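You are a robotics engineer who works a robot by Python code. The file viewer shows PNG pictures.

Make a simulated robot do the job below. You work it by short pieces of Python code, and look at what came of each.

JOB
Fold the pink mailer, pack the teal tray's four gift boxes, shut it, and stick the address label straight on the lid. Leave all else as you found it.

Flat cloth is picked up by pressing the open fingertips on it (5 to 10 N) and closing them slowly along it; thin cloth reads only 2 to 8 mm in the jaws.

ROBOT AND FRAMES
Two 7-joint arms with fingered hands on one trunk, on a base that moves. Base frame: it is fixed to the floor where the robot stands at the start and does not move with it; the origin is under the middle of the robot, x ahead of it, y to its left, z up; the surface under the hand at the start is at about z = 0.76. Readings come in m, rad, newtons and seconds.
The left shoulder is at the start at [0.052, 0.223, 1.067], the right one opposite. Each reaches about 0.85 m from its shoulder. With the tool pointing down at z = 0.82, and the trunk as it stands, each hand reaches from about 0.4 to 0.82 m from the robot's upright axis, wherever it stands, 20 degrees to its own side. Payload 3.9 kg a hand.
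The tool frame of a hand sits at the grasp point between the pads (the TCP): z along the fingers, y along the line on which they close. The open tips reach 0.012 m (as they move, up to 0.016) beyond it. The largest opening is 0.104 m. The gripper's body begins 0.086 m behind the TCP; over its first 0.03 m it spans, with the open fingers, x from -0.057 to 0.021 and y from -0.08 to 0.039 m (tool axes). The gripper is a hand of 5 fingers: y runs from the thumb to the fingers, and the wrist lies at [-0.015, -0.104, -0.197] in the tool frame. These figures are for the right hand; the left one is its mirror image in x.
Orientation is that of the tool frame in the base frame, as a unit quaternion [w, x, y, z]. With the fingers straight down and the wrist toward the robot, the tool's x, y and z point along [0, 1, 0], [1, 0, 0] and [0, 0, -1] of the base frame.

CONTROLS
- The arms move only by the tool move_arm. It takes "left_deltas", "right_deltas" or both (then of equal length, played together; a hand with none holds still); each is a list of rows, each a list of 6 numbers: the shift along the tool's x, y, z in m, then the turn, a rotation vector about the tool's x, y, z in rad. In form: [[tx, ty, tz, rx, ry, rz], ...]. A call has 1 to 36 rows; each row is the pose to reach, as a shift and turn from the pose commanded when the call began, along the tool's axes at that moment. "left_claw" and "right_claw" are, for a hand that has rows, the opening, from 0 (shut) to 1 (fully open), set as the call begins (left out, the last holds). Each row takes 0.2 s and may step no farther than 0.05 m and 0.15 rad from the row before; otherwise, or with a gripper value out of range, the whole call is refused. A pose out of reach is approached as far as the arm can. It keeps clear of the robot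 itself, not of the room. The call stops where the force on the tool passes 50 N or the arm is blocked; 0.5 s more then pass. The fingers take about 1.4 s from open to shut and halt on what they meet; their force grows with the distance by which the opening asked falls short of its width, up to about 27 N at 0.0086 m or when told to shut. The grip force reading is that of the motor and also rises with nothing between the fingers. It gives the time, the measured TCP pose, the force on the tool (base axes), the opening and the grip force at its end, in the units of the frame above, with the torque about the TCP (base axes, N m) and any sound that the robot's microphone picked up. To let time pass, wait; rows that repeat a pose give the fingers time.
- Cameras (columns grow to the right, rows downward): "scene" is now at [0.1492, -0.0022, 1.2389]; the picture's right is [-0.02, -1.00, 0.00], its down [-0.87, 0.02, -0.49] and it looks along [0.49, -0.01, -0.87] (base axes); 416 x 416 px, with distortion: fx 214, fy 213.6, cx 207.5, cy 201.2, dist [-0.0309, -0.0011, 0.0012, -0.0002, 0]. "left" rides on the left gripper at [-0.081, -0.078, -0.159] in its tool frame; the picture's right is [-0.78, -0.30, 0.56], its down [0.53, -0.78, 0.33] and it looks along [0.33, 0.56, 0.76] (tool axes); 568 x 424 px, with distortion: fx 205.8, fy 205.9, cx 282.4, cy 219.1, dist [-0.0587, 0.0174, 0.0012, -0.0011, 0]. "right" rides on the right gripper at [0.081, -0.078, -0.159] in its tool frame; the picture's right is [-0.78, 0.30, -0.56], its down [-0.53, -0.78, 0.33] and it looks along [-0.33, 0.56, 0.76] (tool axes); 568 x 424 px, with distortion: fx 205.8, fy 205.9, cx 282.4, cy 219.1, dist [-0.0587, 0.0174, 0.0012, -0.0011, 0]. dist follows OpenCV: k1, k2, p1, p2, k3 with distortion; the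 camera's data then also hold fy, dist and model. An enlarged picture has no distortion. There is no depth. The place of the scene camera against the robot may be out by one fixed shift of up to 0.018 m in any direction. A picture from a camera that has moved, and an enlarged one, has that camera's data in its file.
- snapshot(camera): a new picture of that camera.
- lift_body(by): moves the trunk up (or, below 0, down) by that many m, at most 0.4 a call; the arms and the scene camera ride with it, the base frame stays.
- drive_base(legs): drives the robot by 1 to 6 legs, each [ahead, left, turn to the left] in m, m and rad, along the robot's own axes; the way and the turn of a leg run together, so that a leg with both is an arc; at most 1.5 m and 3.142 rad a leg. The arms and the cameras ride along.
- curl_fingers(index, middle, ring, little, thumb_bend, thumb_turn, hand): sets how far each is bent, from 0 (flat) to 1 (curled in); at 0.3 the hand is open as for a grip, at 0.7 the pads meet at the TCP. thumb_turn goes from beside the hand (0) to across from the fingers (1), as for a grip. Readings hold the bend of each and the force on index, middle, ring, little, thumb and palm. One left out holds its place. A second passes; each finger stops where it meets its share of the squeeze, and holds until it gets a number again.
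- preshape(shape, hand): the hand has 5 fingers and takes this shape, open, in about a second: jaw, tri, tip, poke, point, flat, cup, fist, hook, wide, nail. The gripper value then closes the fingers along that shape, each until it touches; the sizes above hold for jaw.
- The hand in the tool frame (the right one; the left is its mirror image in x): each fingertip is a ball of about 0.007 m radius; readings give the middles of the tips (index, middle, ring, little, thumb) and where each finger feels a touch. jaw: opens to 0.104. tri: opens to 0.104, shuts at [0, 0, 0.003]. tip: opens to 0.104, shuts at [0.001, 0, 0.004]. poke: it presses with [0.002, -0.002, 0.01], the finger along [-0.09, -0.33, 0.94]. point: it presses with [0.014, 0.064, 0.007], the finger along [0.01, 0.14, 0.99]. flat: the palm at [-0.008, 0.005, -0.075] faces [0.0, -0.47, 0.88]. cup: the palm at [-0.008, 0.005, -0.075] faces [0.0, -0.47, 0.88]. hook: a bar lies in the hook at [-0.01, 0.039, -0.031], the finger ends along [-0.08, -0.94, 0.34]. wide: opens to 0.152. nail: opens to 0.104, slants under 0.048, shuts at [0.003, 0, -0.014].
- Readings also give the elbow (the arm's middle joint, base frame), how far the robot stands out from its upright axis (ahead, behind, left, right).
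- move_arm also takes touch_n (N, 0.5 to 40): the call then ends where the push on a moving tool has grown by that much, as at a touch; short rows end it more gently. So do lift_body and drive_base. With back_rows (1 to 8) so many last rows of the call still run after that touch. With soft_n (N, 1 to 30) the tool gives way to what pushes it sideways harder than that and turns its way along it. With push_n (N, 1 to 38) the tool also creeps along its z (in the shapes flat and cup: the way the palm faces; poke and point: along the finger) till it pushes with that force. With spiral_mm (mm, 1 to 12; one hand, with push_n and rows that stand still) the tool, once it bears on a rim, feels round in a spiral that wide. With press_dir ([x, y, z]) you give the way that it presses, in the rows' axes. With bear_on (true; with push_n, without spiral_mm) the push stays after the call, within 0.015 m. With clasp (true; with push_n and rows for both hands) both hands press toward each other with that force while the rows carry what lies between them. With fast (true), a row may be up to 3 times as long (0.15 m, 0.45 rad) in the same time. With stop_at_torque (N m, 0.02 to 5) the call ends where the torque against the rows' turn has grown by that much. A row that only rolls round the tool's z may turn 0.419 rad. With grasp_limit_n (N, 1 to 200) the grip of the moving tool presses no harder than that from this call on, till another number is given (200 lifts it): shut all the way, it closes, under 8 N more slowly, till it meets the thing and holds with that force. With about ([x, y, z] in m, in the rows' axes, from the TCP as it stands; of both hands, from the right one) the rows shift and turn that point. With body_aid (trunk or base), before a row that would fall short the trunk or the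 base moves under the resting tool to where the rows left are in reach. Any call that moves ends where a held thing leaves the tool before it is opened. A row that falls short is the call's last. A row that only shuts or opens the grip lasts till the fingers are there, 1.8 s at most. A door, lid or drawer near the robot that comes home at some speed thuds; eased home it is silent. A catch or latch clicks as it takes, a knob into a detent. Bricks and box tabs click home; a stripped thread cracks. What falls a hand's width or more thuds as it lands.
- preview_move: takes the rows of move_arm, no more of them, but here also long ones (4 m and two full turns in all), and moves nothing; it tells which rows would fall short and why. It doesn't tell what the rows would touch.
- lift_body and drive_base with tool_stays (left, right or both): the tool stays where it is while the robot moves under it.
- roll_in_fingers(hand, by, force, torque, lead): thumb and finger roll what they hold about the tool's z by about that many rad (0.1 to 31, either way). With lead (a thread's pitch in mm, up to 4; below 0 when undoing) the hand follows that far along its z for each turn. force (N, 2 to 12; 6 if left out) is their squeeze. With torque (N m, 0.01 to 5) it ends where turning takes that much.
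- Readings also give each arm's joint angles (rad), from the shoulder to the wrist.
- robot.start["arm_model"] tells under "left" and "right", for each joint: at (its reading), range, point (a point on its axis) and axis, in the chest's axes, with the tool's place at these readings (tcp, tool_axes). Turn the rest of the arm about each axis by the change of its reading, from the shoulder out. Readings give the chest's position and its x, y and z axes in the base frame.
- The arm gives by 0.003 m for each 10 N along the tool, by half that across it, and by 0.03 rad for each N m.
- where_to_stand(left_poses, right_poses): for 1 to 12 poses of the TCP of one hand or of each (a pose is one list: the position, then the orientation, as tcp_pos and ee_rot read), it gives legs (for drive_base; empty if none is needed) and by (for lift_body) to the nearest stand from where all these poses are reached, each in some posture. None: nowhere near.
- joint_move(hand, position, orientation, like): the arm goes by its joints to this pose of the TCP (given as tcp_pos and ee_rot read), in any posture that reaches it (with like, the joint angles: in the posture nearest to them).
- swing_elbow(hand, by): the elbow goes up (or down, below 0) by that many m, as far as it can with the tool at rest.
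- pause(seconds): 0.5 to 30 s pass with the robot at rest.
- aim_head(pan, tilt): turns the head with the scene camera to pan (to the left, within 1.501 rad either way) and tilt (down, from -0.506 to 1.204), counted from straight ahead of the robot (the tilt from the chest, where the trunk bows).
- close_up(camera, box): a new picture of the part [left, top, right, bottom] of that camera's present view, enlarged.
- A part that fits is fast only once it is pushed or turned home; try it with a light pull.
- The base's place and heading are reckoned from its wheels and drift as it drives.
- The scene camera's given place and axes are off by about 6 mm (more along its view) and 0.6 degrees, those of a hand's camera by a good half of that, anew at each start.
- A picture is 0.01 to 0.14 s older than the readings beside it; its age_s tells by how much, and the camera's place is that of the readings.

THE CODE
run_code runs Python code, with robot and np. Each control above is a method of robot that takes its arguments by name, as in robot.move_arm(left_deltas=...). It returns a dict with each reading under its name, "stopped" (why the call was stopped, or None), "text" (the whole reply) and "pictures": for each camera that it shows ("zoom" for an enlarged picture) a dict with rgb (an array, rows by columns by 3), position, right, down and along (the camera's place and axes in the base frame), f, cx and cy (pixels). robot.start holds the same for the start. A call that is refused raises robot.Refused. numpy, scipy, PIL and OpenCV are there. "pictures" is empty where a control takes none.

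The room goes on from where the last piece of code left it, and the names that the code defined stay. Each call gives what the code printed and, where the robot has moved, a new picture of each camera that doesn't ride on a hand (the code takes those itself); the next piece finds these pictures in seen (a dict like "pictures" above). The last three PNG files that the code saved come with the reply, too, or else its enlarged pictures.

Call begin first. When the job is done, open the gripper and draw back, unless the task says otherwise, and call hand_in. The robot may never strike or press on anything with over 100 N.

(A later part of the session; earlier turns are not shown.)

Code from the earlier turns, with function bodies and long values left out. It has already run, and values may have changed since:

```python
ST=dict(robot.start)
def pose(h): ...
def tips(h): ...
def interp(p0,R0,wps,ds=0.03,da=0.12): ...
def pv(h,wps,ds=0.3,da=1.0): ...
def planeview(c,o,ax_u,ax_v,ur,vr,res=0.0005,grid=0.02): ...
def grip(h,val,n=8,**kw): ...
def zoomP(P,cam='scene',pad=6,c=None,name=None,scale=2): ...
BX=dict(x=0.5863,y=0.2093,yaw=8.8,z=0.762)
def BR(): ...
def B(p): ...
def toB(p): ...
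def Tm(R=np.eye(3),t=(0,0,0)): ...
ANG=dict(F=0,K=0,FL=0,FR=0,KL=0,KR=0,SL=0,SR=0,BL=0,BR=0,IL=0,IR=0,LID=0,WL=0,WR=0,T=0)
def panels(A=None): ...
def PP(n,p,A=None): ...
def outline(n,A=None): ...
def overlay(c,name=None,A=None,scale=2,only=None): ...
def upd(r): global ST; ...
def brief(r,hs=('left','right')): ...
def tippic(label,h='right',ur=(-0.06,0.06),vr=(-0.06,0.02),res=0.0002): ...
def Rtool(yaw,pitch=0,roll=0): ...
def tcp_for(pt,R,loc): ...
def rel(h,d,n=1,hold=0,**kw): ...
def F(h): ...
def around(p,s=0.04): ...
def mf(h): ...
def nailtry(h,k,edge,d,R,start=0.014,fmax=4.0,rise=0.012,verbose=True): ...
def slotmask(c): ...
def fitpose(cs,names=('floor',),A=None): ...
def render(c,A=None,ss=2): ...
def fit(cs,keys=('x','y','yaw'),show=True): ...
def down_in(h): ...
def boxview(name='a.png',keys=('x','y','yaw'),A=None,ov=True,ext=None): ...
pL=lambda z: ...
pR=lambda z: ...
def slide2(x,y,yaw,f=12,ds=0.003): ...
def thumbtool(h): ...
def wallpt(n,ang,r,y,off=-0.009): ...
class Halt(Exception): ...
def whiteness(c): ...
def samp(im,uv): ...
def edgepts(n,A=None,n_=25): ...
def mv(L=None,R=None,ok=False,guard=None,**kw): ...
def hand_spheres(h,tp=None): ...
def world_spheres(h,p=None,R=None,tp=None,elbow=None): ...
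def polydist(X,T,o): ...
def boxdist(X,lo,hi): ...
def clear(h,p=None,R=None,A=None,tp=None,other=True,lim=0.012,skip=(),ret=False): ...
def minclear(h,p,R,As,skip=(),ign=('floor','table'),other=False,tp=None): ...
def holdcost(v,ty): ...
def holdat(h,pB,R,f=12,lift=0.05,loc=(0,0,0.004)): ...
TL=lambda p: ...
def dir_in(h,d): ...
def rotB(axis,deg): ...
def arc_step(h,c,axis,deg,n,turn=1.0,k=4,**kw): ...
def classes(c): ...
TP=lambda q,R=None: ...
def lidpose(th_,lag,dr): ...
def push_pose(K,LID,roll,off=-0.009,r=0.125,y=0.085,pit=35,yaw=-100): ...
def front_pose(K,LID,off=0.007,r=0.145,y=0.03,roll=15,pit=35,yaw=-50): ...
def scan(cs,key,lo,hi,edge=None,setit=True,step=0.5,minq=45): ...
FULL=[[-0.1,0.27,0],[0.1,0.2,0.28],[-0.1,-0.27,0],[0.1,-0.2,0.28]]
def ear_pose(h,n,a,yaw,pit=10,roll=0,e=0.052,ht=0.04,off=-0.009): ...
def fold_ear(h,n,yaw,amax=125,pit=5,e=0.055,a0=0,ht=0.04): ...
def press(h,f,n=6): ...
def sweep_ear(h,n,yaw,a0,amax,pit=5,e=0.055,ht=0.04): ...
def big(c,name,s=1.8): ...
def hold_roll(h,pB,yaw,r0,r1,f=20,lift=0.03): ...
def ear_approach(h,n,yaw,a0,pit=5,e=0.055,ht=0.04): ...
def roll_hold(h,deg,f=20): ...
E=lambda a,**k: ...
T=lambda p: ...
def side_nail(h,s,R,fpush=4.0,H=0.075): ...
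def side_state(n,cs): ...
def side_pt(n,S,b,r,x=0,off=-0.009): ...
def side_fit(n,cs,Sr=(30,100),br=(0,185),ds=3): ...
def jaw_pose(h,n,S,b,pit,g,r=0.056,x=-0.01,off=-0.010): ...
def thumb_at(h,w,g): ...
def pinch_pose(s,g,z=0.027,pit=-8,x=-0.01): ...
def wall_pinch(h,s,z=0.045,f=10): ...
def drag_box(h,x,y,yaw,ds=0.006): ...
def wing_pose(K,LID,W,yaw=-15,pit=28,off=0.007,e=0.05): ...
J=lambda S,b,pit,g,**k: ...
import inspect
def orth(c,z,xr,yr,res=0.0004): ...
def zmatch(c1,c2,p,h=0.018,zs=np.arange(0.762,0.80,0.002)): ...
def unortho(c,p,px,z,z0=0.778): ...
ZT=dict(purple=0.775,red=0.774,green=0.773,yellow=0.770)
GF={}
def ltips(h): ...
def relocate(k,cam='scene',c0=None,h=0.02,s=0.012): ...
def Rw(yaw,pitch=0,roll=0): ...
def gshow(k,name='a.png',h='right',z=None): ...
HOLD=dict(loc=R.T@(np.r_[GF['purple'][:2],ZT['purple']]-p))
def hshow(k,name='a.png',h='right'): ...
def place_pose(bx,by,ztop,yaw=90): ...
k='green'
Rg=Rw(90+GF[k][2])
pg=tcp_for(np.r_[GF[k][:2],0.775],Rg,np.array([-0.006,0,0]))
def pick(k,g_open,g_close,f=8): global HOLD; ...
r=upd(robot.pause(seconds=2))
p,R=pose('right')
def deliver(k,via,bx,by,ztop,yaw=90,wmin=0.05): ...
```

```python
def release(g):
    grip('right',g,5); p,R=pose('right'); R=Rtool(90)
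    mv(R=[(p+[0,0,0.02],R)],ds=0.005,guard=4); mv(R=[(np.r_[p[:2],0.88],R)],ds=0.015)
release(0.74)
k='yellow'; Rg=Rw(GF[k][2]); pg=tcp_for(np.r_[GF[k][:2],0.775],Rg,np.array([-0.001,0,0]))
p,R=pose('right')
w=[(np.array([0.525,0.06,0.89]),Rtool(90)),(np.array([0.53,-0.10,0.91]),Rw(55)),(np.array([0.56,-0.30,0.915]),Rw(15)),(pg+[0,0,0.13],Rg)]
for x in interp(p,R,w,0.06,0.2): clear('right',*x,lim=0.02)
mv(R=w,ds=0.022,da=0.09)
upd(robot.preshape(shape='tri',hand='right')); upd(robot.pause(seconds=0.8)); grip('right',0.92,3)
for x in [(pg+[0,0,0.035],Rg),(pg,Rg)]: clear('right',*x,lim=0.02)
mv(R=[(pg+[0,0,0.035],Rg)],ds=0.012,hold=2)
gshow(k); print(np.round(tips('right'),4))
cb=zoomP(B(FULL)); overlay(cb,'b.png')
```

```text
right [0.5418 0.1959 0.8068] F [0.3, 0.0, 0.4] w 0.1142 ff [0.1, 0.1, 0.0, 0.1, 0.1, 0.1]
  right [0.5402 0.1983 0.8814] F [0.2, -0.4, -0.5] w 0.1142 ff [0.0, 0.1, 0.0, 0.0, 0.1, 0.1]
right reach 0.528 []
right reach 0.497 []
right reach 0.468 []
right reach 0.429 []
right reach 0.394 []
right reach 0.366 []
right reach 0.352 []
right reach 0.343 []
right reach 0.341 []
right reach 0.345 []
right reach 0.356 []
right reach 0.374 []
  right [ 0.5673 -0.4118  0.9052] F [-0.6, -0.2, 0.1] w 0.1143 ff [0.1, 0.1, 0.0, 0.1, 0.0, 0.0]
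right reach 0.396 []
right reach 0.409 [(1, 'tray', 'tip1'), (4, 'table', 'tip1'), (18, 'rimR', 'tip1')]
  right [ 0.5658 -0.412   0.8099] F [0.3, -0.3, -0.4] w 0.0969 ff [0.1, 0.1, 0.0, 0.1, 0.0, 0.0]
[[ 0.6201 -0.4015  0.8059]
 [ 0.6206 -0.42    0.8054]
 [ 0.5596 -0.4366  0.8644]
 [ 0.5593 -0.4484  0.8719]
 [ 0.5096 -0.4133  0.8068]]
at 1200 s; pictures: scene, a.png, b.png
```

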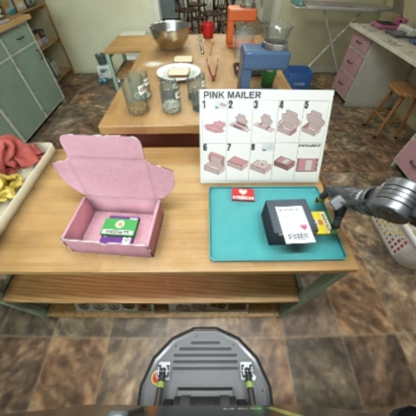

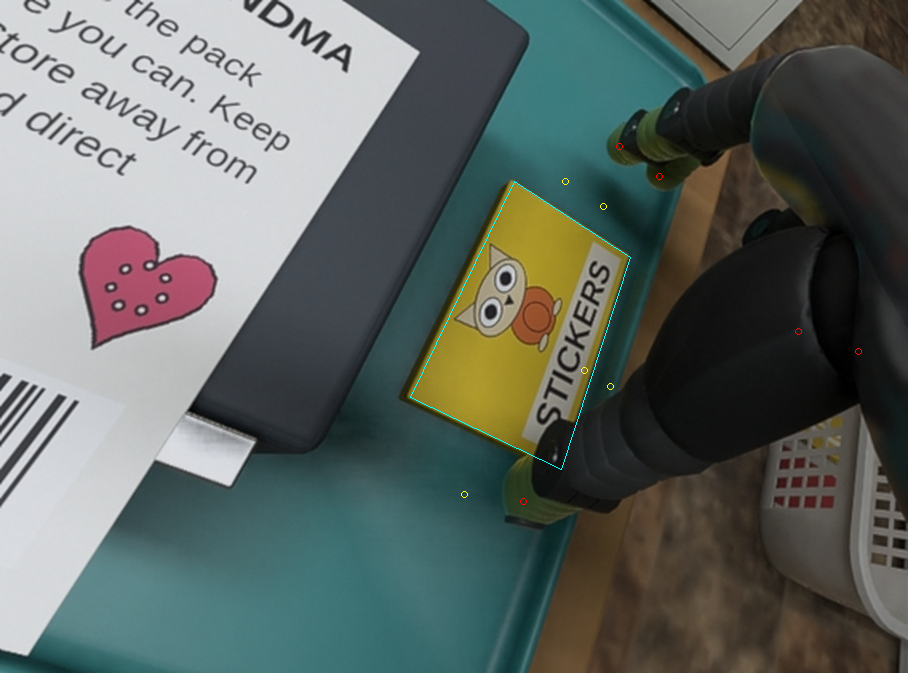

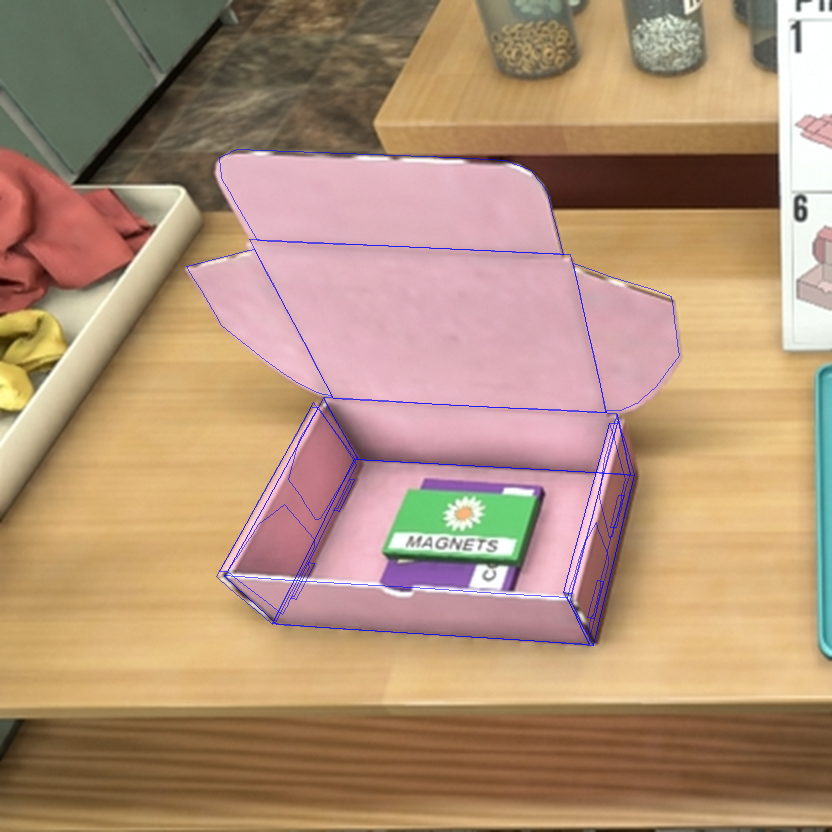

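```python
Rg=Rw(GF[k][2],0.7)
def pick(k,g_open,g_close,f=8,pn=2):
    global HOLD
    grip('right',g_open,3)
    mv(R=[(pg+[0,0,0.006],Rg)],ds=0.006,guard=4)
    r=mv(R=[(pg+[0,0,-0.008],Rg)],ds=0.002,touch_n=2,ok=True); print(np.round(tips('right'),4).tolist())
    r=upd(robot.move_arm(right_deltas=[[0]*6]*5,push_n=pn))
    r=upd(robot.move_arm(right_deltas=[[0]*6]*12,right_claw=g_close,grasp_limit_n=f,push_n=pn)); brief(r,['right']); print(ST['right_gripper_force'],np.round(tips('right'),4).tolist())
    p,R=pose('right'); HOLD=dict(loc=R.T@(np.r_[GF[k][:2],ZT[k]]-p))
    r=mv(R=[(p+[0,0,0.018],Rg)],ds=0.004,hold=3,ok=True); print(ST['right_mean force'])
    hshow(k); zoomP(around(p,0.06),name='b.png')
pick('yellow',0.87,0.6,f=5,pn=4)
```

```text
right [ 0.569  -0.4111  0.7807] F [0.7, 0.0, 0.4] w 0.0918 ff [0.1, 0.1, 0.1, 0.1, 0.0, 0.0]
stopped in row 4 (right hand): the force on the tool changed by as much as was asked; the commanded pose now lies on the row's line, as far along as the tool got
  right [ 0.568  -0.4116  0.7755] F [-1.4, 1.1, 0.1] w 0.0918 ff [0.1, 0.5, 0.1, 0.1, 0.1, 0.1]
[[0.6206, -0.4014, 0.7719], [0.6208, -0.4198, 0.7719], [0.5612, -0.4368, 0.8297], [0.5599, -0.4492, 0.8354], [0.5149, -0.4127, 0.7722]]
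  right [ 0.569  -0.4119  0.7757] F [-1.4, -0.4, 5.2] w 0.0783 ff [2.3, 4.1, 0.0, 0.1, 8.0, 0.0]
5.0 [[0.6136, -0.402, 0.7711], [0.6133, -0.419, 0.7724], [0.5627, -0.4376, 0.8396], [0.5633, -0.4489, 0.845], [0.5219, -0.4133, 0.7719]]
  right [ 0.5676 -0.4114  0.7929] F [0.0, 0.0, -0.6] w 0.0789 ff [2.8, 2.7, 0.0, 0.0, 5.4, 0.1]
[-0.11, -0.42, -0.08]
at 1210 s; pictures: scene, a.png, b.png
```

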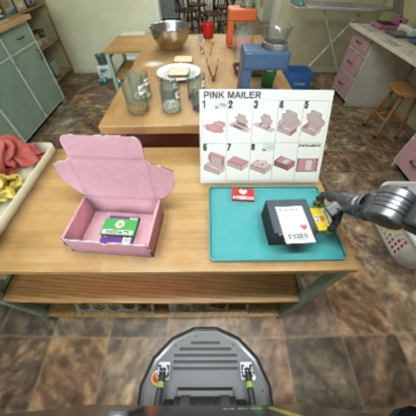

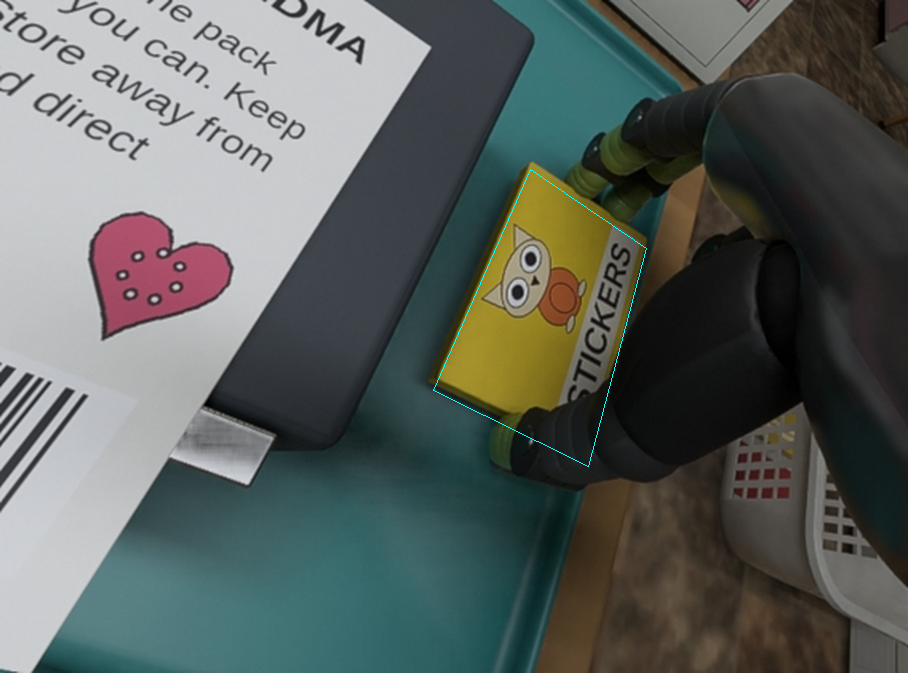

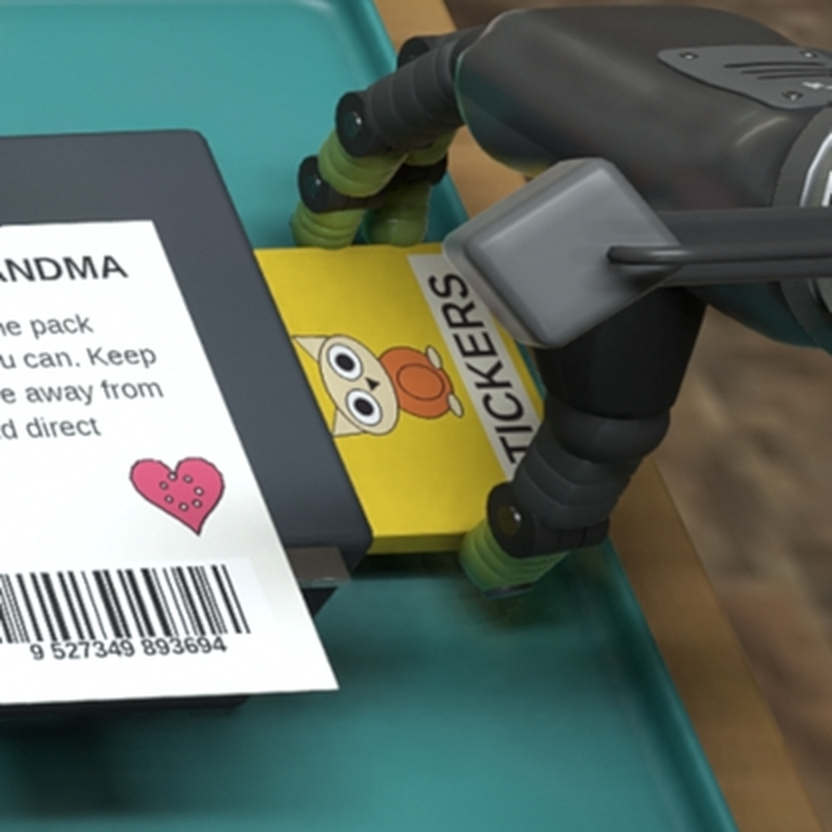

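```python
r=upd(robot.pause(seconds=1.5)); brief(r,['right'])
Rq=Rw(88,0.7)
_pp=place_pose
def place_pose(bx,by,ztop,yaw=90,pitch=0.7):
    Rp=Rtool(yaw)@(Rw(0).T@Rw(0,pitch)); return tcp_for(B([bx,by,ztop]).reshape(3),Rp,HOLD['loc']),Rp
deliver('yellow',[(np.array([0.57,-0.415,0.81]),Rg),(np.array([0.655,-0.415,0.815]),Rw(20,0.7)),(np.array([0.668,-0.40,0.815]),Rw(88)),(np.array([0.66,-0.19,0.82]),Rw(88)),(np.array([0.55,-0.08,0.855]),Rw(85))],0.008,0.0,0.0245+0.008)
```

```text
right [ 0.5676 -0.4113  0.7927] F [-0.3, -0.1, -0.7] w 0.0789 ff [2.8, 2.7, 0.1, 0.1, 5.4, 0.0]
  right [0.5495 0.1998 0.869 ] F [0.7, 1.0, -0.2] w 0.0751 ff [2.5, 2.3, 0.0, 0.0, 5.0, 0.0]
  right [0.5472 0.1991 0.8159] F [-0.1, 0.3, 0.1] w 0.0763 ff [2.5, 2.3, 0.1, 0.0, 4.8, 0.1]
stopped in row 11 (right hand): the force on the tool changed by as much as was asked; the commanded pose now lies on the row's line, as far along as the tool got
  right [0.5492 0.1991 0.7994] F [-0.9, 0.2, 0.0] w 0.0764 ff [2.5, 2.4, 0.1, 0.0, 5.0, 0.1]
expected z 0.8002007874781956
at 1236 s; pictures: scene, a.png
```

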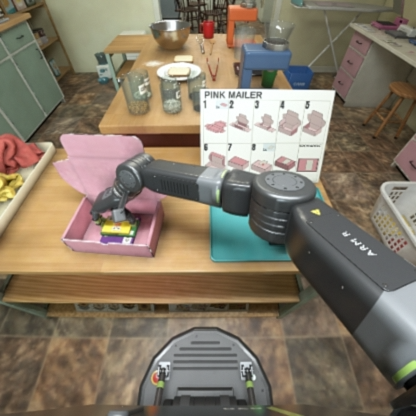

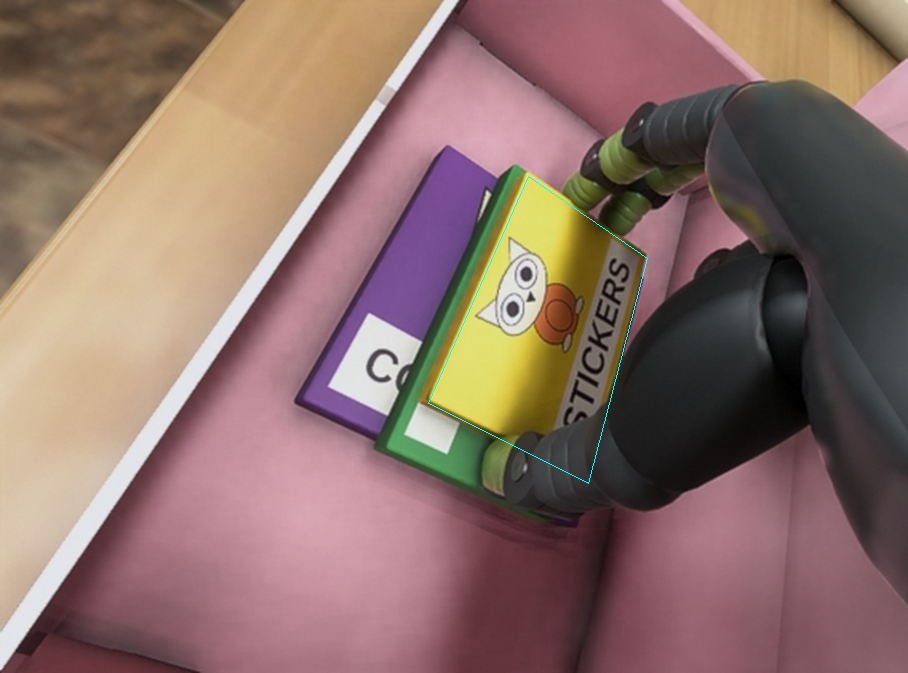

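```python
p,R=pose('right'); mv(R=[(p+[0,0,0.0012],R)],hold=1)
release(0.85)
k='red'; Rg=Rw(90+GF[k][2],0.7); pg=tcp_for(np.r_[GF[k][:2],0.775],Rg,np.array([-0.001,0,0]))
p,R=pose('right')
w=[(np.array([0.525,0.08,0.89]),Rtool(90)),(np.array([0.535,-0.06,0.89]),Rw(85)),(pg+[-0.02,0,0.09],Rg),(pg+[0,0,0.035],Rg)]
for x in interp(p,R,w,0.06,0.2)+[(pg,Rg)]: clear('right',*x,lim=0.02)
mv(R=w,ds=0.02,da=0.09,hold=2)
gshow(k); print(np.round(tips('right'),4))
cb=zoomP(B(FULL)); overlay(cb,'b.png')
```

```text
right [0.5501 0.199  0.7998] F [-0.1, 0.6, -0.6] w 0.0764 ff [2.5, 2.3, 0.0, 0.0, 4.8, 0.0]
  right [0.5508 0.1971 0.8189] F [0.2, 0.0, -0.3] w 0.0876 ff [0.0, 0.1, 0.1, 0.0, 0.0, 0.0]
  right [0.5494 0.2002 0.881 ] F [-0.4, -0.2, 0.0] w 0.0876 ff [0.0, 0.1, 0.1, 0.0, 0.0, 0.0]
right reach 0.537 []
right reach 0.507 []
right reach 0.478 []
right reach 0.459 []
right reach 0.443 []
right reach 0.432 []
right reach 0.465 []
right reach 0.503 []
right reach 0.545 []
right reach 0.576 []
right reach 0.585 [(1, 'tray', 'tip4'), (4, 'table', 'tip4'), (9, 'rimB', 'tip1')]
  right [ 0.679  -0.1865  0.8107] F [0.1, 0.1, 0.6] w 0.0876 ff [0.1, 0.1, 0.0, 0.1, 0.0, 0.0]
[[ 0.6738 -0.1352  0.8071]
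 [ 0.6919 -0.1362  0.8072]
 [ 0.7036 -0.1956  0.8657]
 [ 0.7147 -0.1975  0.8731]
 [ 0.6754 -0.2388  0.8075]]
at 1247 s; pictures: scene, a.png, b.png
```

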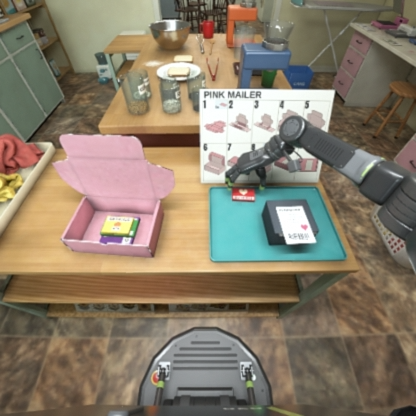

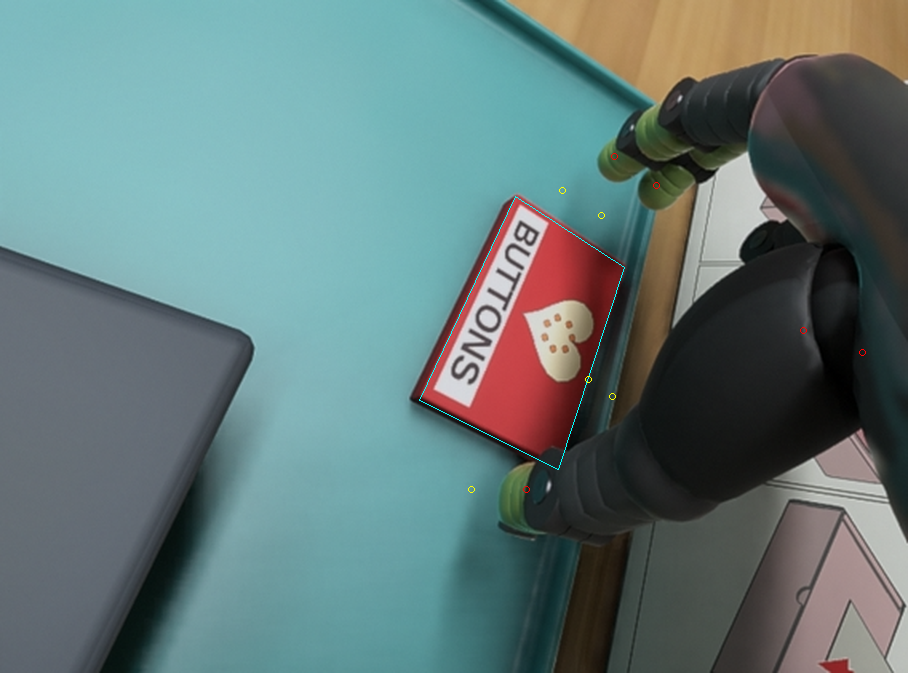

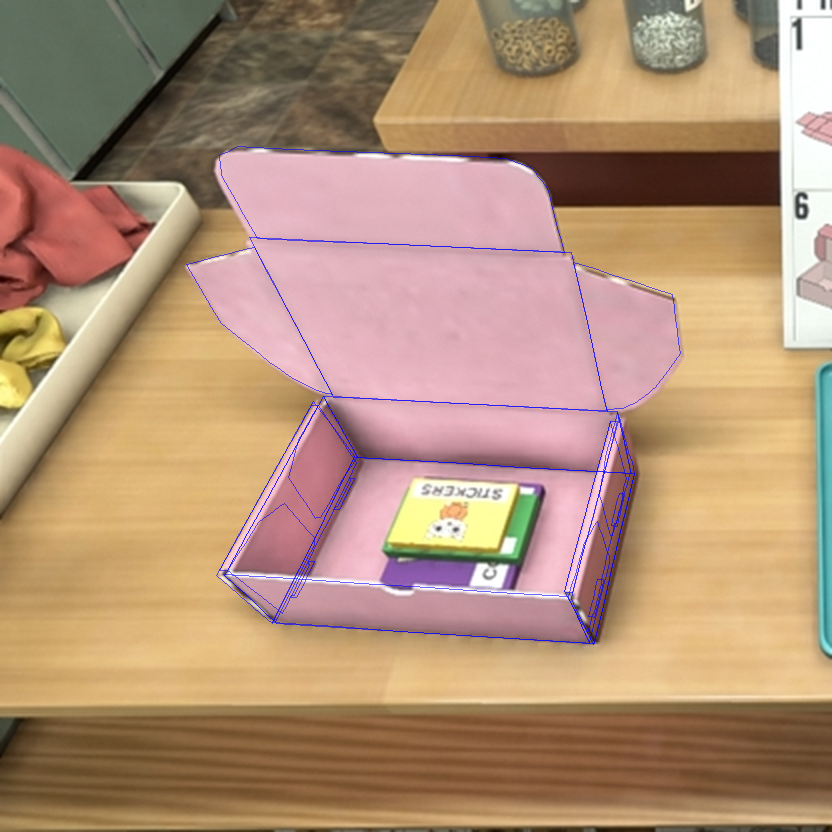

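```python
pg=pg+[-0.0015,0.0005,0]
pick('red',0.84,0.55,f=6,pn=3)
assert ST['right_gripper_width']>0.066 and ST['right_finger forces'][4]>3
deliver('red',[(np.array([0.665,-0.18,0.815]),Rg),(np.array([0.55,-0.08,0.855]),Rw(85))],0.008,0.002,0.0325+0.011)
```

```text
right [ 0.6762 -0.186   0.7809] F [-0.1, 0.7, -0.1] w 0.0872 ff [0.1, 0.0, 0.0, 0.1, 0.1, 0.0]
stopped in row 5 (right hand): the force on the tool changed by as much as was asked; the commanded pose now lies on the row's line, as far along as the tool got
  right [ 0.6755 -0.1853  0.7748] F [-0.5, -0.4, 0.5] w 0.086 ff [0.1, 0.4, 0.0, 0.1, 0.2, 0.0]
[[0.6701, -0.1339, 0.7718], [0.6883, -0.1349, 0.772], [0.6998, -0.1949, 0.8299], [0.7108, -0.1969, 0.8373], [0.6721, -0.2375, 0.771]]
  right [ 0.6757 -0.1857  0.775 ] F [0.2, 0.5, 3.8] w 0.0691 ff [3.1, 3.7, 0.0, 0.0, 8.7, 0.0]
5.7 [[0.6713, -0.1431, 0.7713], [0.6879, -0.1444, 0.7712], [0.6998, -0.1934, 0.8398], [0.7118, -0.1948, 0.8456], [0.6717, -0.2292, 0.7715]]
  right [ 0.6757 -0.1862  0.7928] F [0.0, 0.0, 0.0] w 0.0691 ff [3.2, 2.7, 0.0, 0.1, 5.9, 0.1]
[-0.13, -0.04, -0.17]
  right [0.5444 0.1999 0.8735] F [0.1, 0.1, 0.9] w 0.0699 ff [2.9, 2.8, 0.1, 0.0, 5.6, 0.0]
  right [0.5443 0.1989 0.8207] F [0.7, -0.1, -0.2] w 0.07 ff [2.9, 2.7, 0.0, 0.1, 5.7, 0.1]
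stopped in row 10 (right hand): the force on the tool changed by as much as was asked; the commanded pose now lies on the row's line, as far along as the tool got
  right [0.5449 0.2    0.8076] F [-0.5, 0.1, 0.7] w 0.0693 ff [2.9, 2.6, 0.1, 0.0, 5.7, 0.0]
expected z 0.8065138742408996
at 1271 s; pictures: scene, b.png, a.png
```

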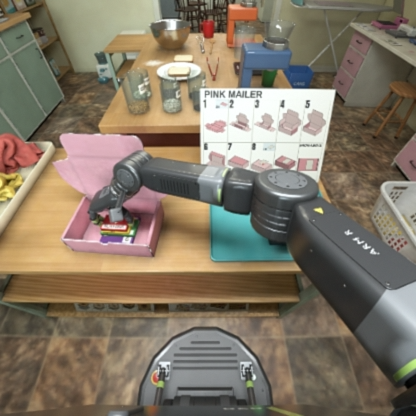

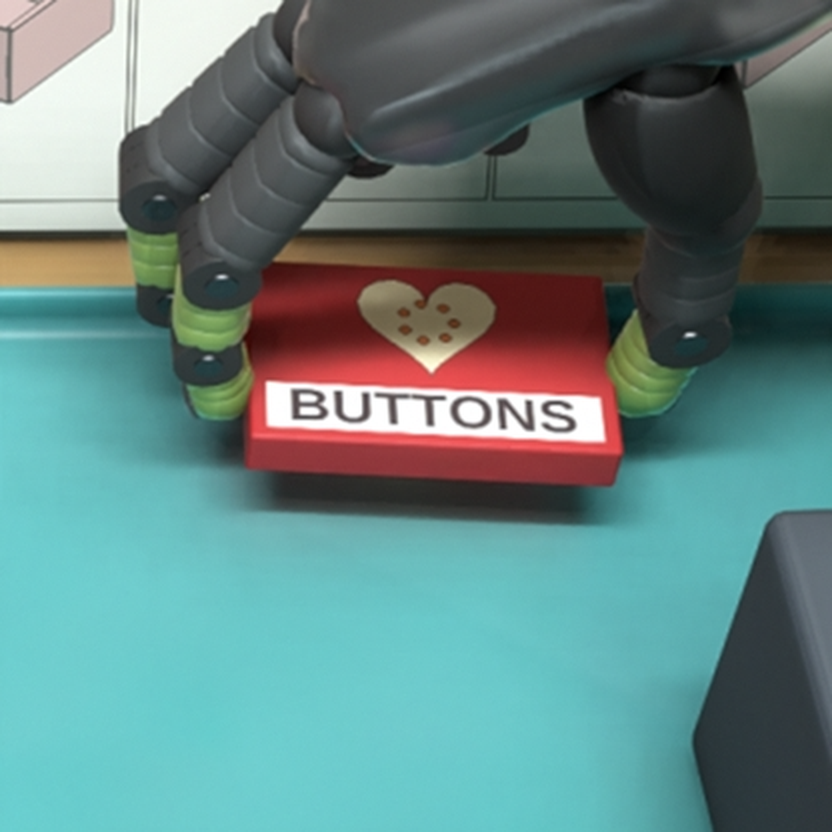

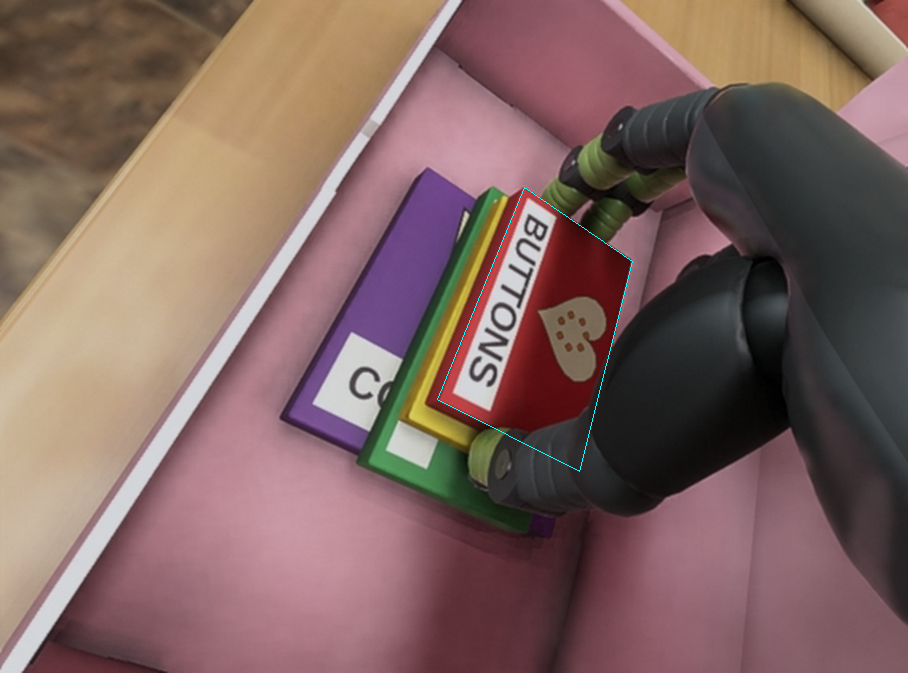

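```python
release(0.82)
w=[(np.array([0.52,0.08,0.90]),Rtool(85)),(np.array([0.50,-0.12,0.93]),Rw(40)),(np.array([0.50,-0.36,0.95]),Rw(20))]
p,R=pose('right')
for x in interp(p,R,w,0.08,0.3): clear('right',*x,lim=0.02)
mv(R=w[:2],ds=0.022,da=0.09)
cb=zoomP(B(FULL)); fit([cb]); overlay(cb,'b.png')
```

```text
right [0.5465 0.1991 0.8256] F [0.7, 0.1, 0.6] w 0.0836 ff [0.1, 0.0, 0.2, 0.0, 0.1, 0.0]
  right [0.5438 0.2009 0.8819] F [0.6, 0.0, 0.0] w 0.0836 ff [0.1, 0.0, 0.0, 0.0, 0.0, 0.0]
right reach 0.515 []
right reach 0.466 []
right reach 0.407 []
right reach 0.355 []
right reach 0.313 []
right reach 0.298 []
right reach 0.292 []
right reach 0.297 []
right reach 0.312 []
  right [ 0.5002 -0.1198  0.9312] F [-0.9, 0.1, -0.4] w 0.0836 ff [0.0, 0.1, 0.1, 0.1, 0.1, 0.0]
fit {'x': 0.5409, 'y': 0.1984, 'yaw': -4.4696} cost 1071
at 1279 s; pictures: scene, b.png
```

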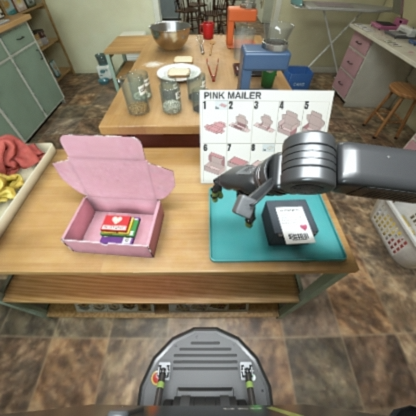

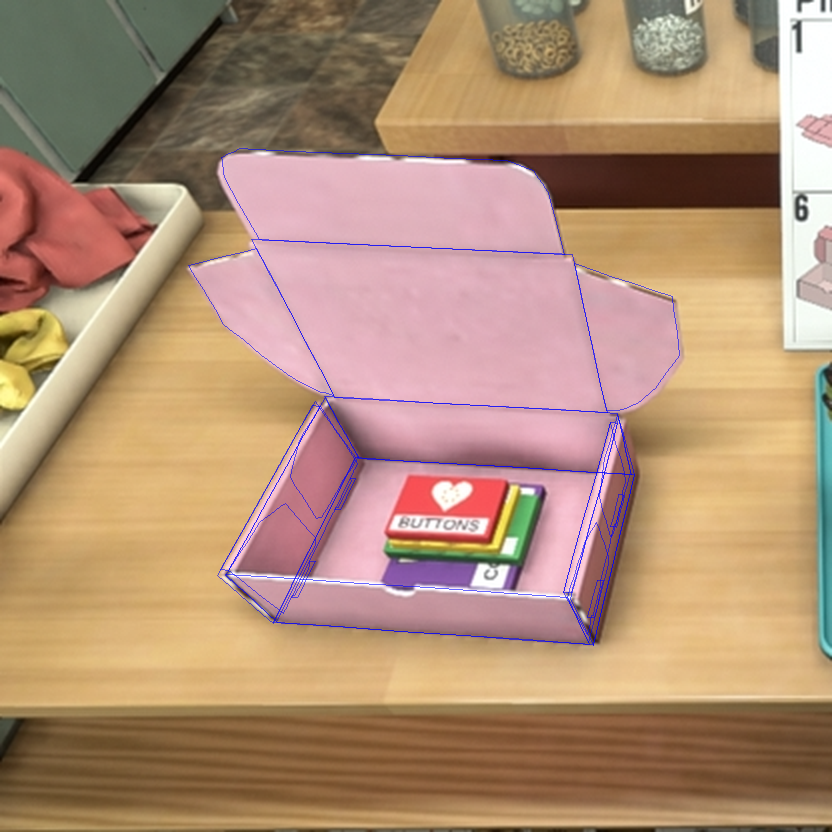

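```python
p,R=pose('right'); mv(R=[(p+[-0.01,-0.10,0.03],Rw(20))],ds=0.02)
r=upd(robot.drive_base(legs=[[-0.025,0.255,0.006]])); print(r['stopped'],ST['robot x, y, heading'],ST['stands out'])
upd(robot.aim_head(pan=0,tilt=0.85))
cb=zoomP(B(FULL)); fit([cb],keys=('x','y','yaw','K','LID','WL','WR')); overlay(cb,'b.png')
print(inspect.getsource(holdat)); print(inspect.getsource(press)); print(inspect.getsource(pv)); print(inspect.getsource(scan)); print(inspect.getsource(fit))
```

```text
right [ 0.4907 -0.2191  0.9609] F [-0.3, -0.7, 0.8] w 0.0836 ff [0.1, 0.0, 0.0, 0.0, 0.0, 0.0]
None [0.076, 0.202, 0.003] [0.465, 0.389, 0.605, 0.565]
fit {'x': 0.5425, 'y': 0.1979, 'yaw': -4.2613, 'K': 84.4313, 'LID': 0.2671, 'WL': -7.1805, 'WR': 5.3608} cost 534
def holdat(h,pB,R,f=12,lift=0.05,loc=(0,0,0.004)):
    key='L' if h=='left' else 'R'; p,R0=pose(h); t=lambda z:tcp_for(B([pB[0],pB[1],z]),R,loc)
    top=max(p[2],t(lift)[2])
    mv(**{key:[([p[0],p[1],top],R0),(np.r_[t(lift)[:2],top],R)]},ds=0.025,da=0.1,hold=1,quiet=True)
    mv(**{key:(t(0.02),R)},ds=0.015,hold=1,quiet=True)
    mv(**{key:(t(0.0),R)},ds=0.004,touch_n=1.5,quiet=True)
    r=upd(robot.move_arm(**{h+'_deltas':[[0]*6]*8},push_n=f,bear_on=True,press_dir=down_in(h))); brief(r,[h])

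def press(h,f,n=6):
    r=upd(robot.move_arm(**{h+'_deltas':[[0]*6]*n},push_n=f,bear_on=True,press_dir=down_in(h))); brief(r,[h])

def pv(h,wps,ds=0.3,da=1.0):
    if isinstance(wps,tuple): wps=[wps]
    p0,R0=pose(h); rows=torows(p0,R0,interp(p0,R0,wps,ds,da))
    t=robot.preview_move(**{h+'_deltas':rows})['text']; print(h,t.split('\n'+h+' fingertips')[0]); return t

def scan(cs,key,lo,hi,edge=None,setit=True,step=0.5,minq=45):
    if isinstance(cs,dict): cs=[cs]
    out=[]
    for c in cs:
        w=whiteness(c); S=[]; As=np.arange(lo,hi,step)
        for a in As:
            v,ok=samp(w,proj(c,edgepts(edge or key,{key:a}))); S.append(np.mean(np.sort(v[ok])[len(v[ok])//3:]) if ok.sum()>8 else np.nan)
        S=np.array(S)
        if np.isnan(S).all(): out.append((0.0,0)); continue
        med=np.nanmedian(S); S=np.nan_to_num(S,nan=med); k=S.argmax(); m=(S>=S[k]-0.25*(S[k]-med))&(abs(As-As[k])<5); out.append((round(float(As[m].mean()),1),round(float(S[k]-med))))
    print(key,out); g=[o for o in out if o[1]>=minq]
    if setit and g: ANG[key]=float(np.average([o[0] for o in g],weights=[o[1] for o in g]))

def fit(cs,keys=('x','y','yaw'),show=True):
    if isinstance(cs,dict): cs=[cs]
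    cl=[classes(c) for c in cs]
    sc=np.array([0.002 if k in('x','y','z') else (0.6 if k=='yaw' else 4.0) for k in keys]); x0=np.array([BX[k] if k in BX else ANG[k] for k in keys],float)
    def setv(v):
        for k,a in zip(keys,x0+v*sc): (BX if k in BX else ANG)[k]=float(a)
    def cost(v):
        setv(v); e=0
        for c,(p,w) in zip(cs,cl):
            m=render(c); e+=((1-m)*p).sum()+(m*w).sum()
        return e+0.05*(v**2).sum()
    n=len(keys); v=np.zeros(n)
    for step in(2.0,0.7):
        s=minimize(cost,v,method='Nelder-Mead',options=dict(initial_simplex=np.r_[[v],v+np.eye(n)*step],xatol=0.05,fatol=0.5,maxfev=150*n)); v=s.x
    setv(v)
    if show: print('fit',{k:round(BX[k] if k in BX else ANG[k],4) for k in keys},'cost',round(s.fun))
at 1285 s; pictures: scene, b.png
```

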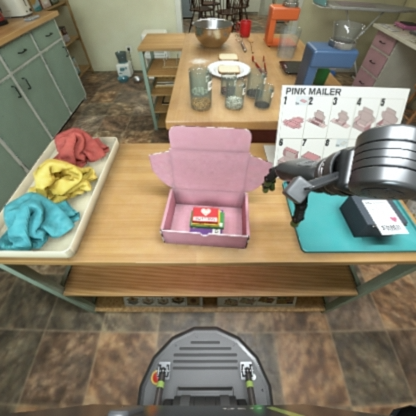

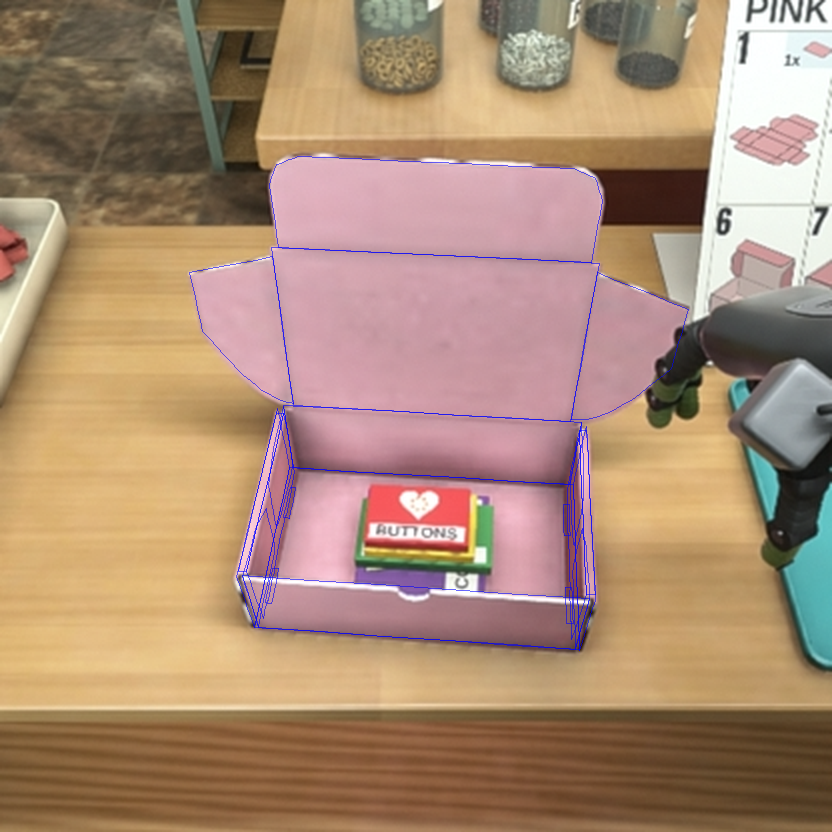

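```python
ANG.update(WR=2)
def jawtips(g,h):
    c=0.0075+0.052*g
    t=np.array([[0.006,c,0.0045],[-0.011,c,0.0045],[-0.027,c,0.0],[-0.042,c,-0.012],[0,-c,0.003]])
    if h=='left': t[:,0]*=-1
    return t
def tritips(g,h):
    t=jawtips(g,'right'); t[0,0]=0.008; t[1,0]=-0.009; t[2]=[-0.025,-0.007,-0.055]; t[3]=[-0.036,-0.008,-0.062]
    if h=='left': t[:,0]*=-1
    return t
RA=Rtool(-90,0); pA=tcp_for(B([0.005,0.008,0.044+0.009]).reshape(3),RA,np.array([0,0,0.004])); tA=jawtips(0.3,'left')
clear('left',pA,RA,tp=tA,lim=0.03,other=False)
def tuckpose(lid,T,y=-0.035,r=0.046):
    A=dict(LID=lid,T=T); M=panels(A)['T'][0]; ex,ey,ez=M[:3,0],M[:3,1],M[:3,2]
    R=np.c_[ey,-ez,-ex]
    return tcp_for(PP('T',[r,y,0],A),R,np.array([0,0,0.004])),R,A
for lid,T in((0,3),(-3,20),(-8,40),(-14,65),(-18,90),(-18,100)):
    p,R,A=tuckpose(lid,T); print(lid,T,np.round(p,3),round(np.linalg.det(R)),end=' ')
    clear('right',p,R,A,tp=tritips(0.03,'right'),other=(pA,RA,tA),lim=0.04)
pv('right',[(np.array([0.56,0.12,1.07]),Rtool(0))]+[tuckpose(l,T)[:2] for l,T in((0,3),(-3,20),(-8,40),(-14,65),(-18,90))])
pv('left',[(pA+[0,0,0.08],RA),(pA,RA)])
```

```text
left reach 0.501 [(17, 'T', 'wrist'), (25, 'K', 'tip3'), (25, 'LID', 'tip3')]
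0 3 [0.635 0.156 1.02 ] 1 right reach 0.471 [(0, 'T', 'tip0'), (39, 'LID', 'tip0')]
-3 20 [0.63  0.156 1.018] 1 right reach 0.422 [(0, 'T', 'tip0'), (39, 'LID', 'tip0')]
-8 40 [0.629 0.156 1.012] 1 right reach 0.384 [(0, 'T', 'tip0'), (39, 'LID', 'tip0')]
-14 65 [0.63  0.156 0.998] 1 right reach 0.366 [(0, 'T', 'tip0'), (36, 'other:cam', 'cam'), (39, 'LID', 'tip0')]
-18 90 [0.629 0.156 0.979] 1 right reach 0.393 [(-8, 'other:cam', 'cam'), (0, 'T', 'tip0'), (39, 'LID', 'tip0')]
-18 100 [0.626 0.157 0.971] 1 right reach 0.419 [(0, 'T', 'tip0'), (12, 'other:cam', 'cam'), (38, 'LID', 'tip4')]
right every row is in reach
left every row is in reach
at 1285 s; pictures: scene
```

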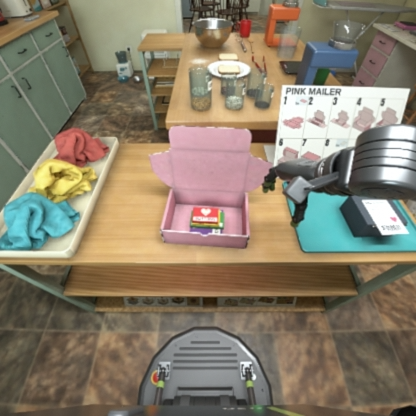

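```python
def redpos():
    c=zoomP(around(B([0.005,0,0.044]).reshape(3),0.06))
    im=planeview(c,B([0,0,0.044]).reshape(3),BR()@np.array([0,-1.,0]),BR()@np.array([1.,0,0]),(-0.07,0.07),(-0.07,0.07),res=0.0003)
    return im
RA=Rtool(-85,0); pA=tcp_for(B([0.0,0.012,0.044+0.009]).reshape(3),RA,np.array([0,0,0.004])); tA=jawtips(0.25,'left')
for lid,T in((0,3),(-3,20),(-8,40),(-14,65),(-16,78),(-18,90),(-18,100)):
    p,R,A=tuckpose(lid,T,y=-0.072); print(lid,T,np.round(p,3),end=' ')
    clear('right',p,R,A,tp=tritips(0.03,'right'),other=(pA,RA,tA),lim=0.04)
    clear('left',pA,RA,A,tp=tA,lim=0.03,other=False)
c=zoomP(around(B([0.005,0,0.044]).reshape(3),0.06))
o=orth(c,0.806,(BX['x']-0.07,BX['x']+0.07),(BX['y']-0.07,BX['y']+0.07)); m=(o[...,0]>150)&(o[...,1]<70)&(o[...,2]<80)
ii,jj=np.nonzero(m); P=np.c_[BX['x']+0.07-ii*0.0004,BX['y']+0.07-jj*0.0004,np.full(len(ii),0.806)]; Q=np.array([toB(q) for q in P[::20]]).reshape(-1,3); print('red in box',Q.min(0),Q.max(0))
```

```text
0 3 [0.632 0.119 1.02 ] right reach 0.457 [(0, 'T', 'tip0'), (39, 'LID', 'tip0')]
left reach 0.487 [(28, 'K', 'tip3'), (29, 'LID', 'f3')]
-3 20 [0.627 0.119 1.018] right reach 0.406 [(0, 'T', 'tip0'), (39, 'LID', 'tip0')]
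left reach 0.487 [(28, 'K', 'tip3'), (28, 'T', 'wrist'), (29, 'LID', 'tip3')]
-8 40 [0.627 0.119 1.012] right reach 0.366 [(0, 'T', 'tip0'), (39, 'LID', 'tip0')]
left reach 0.487 [(25, 'T', 'wrist'), (28, 'K', 'tip3'), (29, 'LID', 'tip3')]
-14 65 [0.627 0.119 0.998] right reach 0.348 [(0, 'T', 'tip0'), (39, 'LID', 'tip0')]
left reach 0.487 [(24, 'T', 'wrist'), (28, 'K', 'tip3'), (29, 'LID', 'tip3')]
-16 78 [0.626 0.119 0.989] right reach 0.355 [(0, 'T', 'tip0'), (31, 'other:cam', 'cam'), (39, 'LID', 'tip0')]
left reach 0.487 [(23, 'T', 'wrist'), (28, 'K', 'tip3'), (29, 'LID', 'tip3')]
-18 90 [0.626 0.119 0.979] right reach 0.376 [(0, 'T', 'tip0'), (24, 'other:cam', 'cam'), (39, 'LID', 'tip0')]
left reach 0.487 [(26, 'T', 'wrist'), (28, 'K', 'tip3'), (29, 'LID', 'tip3')]
-18 100 [0.623 0.12  0.971] right reach 0.403 [(0, 'T', 'tip0'), (37, 'other:cam', 'cam'), (38, 'LID', 'tip4')]
left reach 0.487 [(22, 'T', 'flange'), (28, 'K', 'tip3'), (29, 'LID', 'tip3')]
red in box [-0.0229 -0.0331  0.044 ] [0.0254 0.0412 0.044 ]
at 1285 s; pictures: 1359_zoom.png
```

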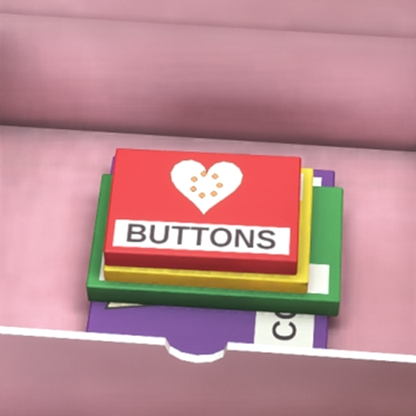

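```python
def check(h,w,lim=0.012,A=None,tp=None,other=True,ds=0.03,ign=(),start=None):
    p,R=start or pose(h); worst={}; re_=[]
    for x in interp(p,R,w,ds,0.15):
        o,re=clear(h,*x,A=A,tp=tp,lim=lim,ret=True,other=other); re_.append(re)
        for d,n,part in o:
            if n not in ign and (n not in worst or d<worst[n][0]): worst[n]=(d,part,np.round(x[0],3).tolist())
    print(h,'reach %.3f-%.3f'%(min(re_),max(re_)),worst); return worst
pA=tcp_for(B([-0.002,0.008,0.044+0.009]).reshape(3),RA,np.array([0,0,0.004]))
pT,RT,_=tuckpose(ANG['LID'],ANG['T'],y=-0.072)
wr=[(np.array([0.53,0.04,1.06]),Rw(5)),(pT+[-0.02,0,0.06],RT),(pT+[0,0,0.045],RT)]
wl=[(np.array([0.48,0.46,0.96]),Rtool(-50)),(pA+[-0.01,0.02,0.075],RA),(pA+[0,0,0.02],RA)]
grip('right',0.3,5)
a=check('right',wr); b=check('left',wl,other=wr[-1])
assert not a and not b
mv(R=wr,ds=0.02,da=0.08)
mv(L=wl,ds=0.022,da=0.09,left_claw=0.25,hold=1)
mv(L=[(pA+[0,0,-0.006],RA)],ds=0.003,touch_n=1.5)
press('left',9)
cb=zoomP(B(FULL)); overlay(cb,'b.png')
cr=zoomP(around(PP('T',[0.05,-0.07,0]),0.05),'right'); overlay(cr,'a.png',scale=1.6)
```

```text
right reach 0.286-0.464 {}
left reach 0.348-0.480 {}
  right [0.632  0.1201 1.0654] F [0.7, -1.2, 0.6] w 0.032 ff [0.1, 0.0, 0.0, 0.0, 0.0, 0.0]
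  left [0.5411 0.2065 0.8409] F [-0.2, -0.3, 0.4] w 0.0254 ff [0.1, 0.0, 0.0, 0.1, 0.0, 0.1]
stopped in row 9 (left hand): the force on the tool changed by as much as was asked; the commanded pose now lies on the row's line, as far along as the tool got
  left [0.5416 0.2062 0.8181] F [0.3, 0.1, 0.8] w 0.0254 ff [0.5, 0.2, 0.0, 0.0, 0.0, 0.0]
  left [0.5418 0.2059 0.818 ] F [-0.5, 1.2, 10.0] w 0.0244 ff [0.0, 0.2, 0.0, 0.1, 10.2, 0.0]
at 1302 s; pictures: scene, b.png, a.png
```

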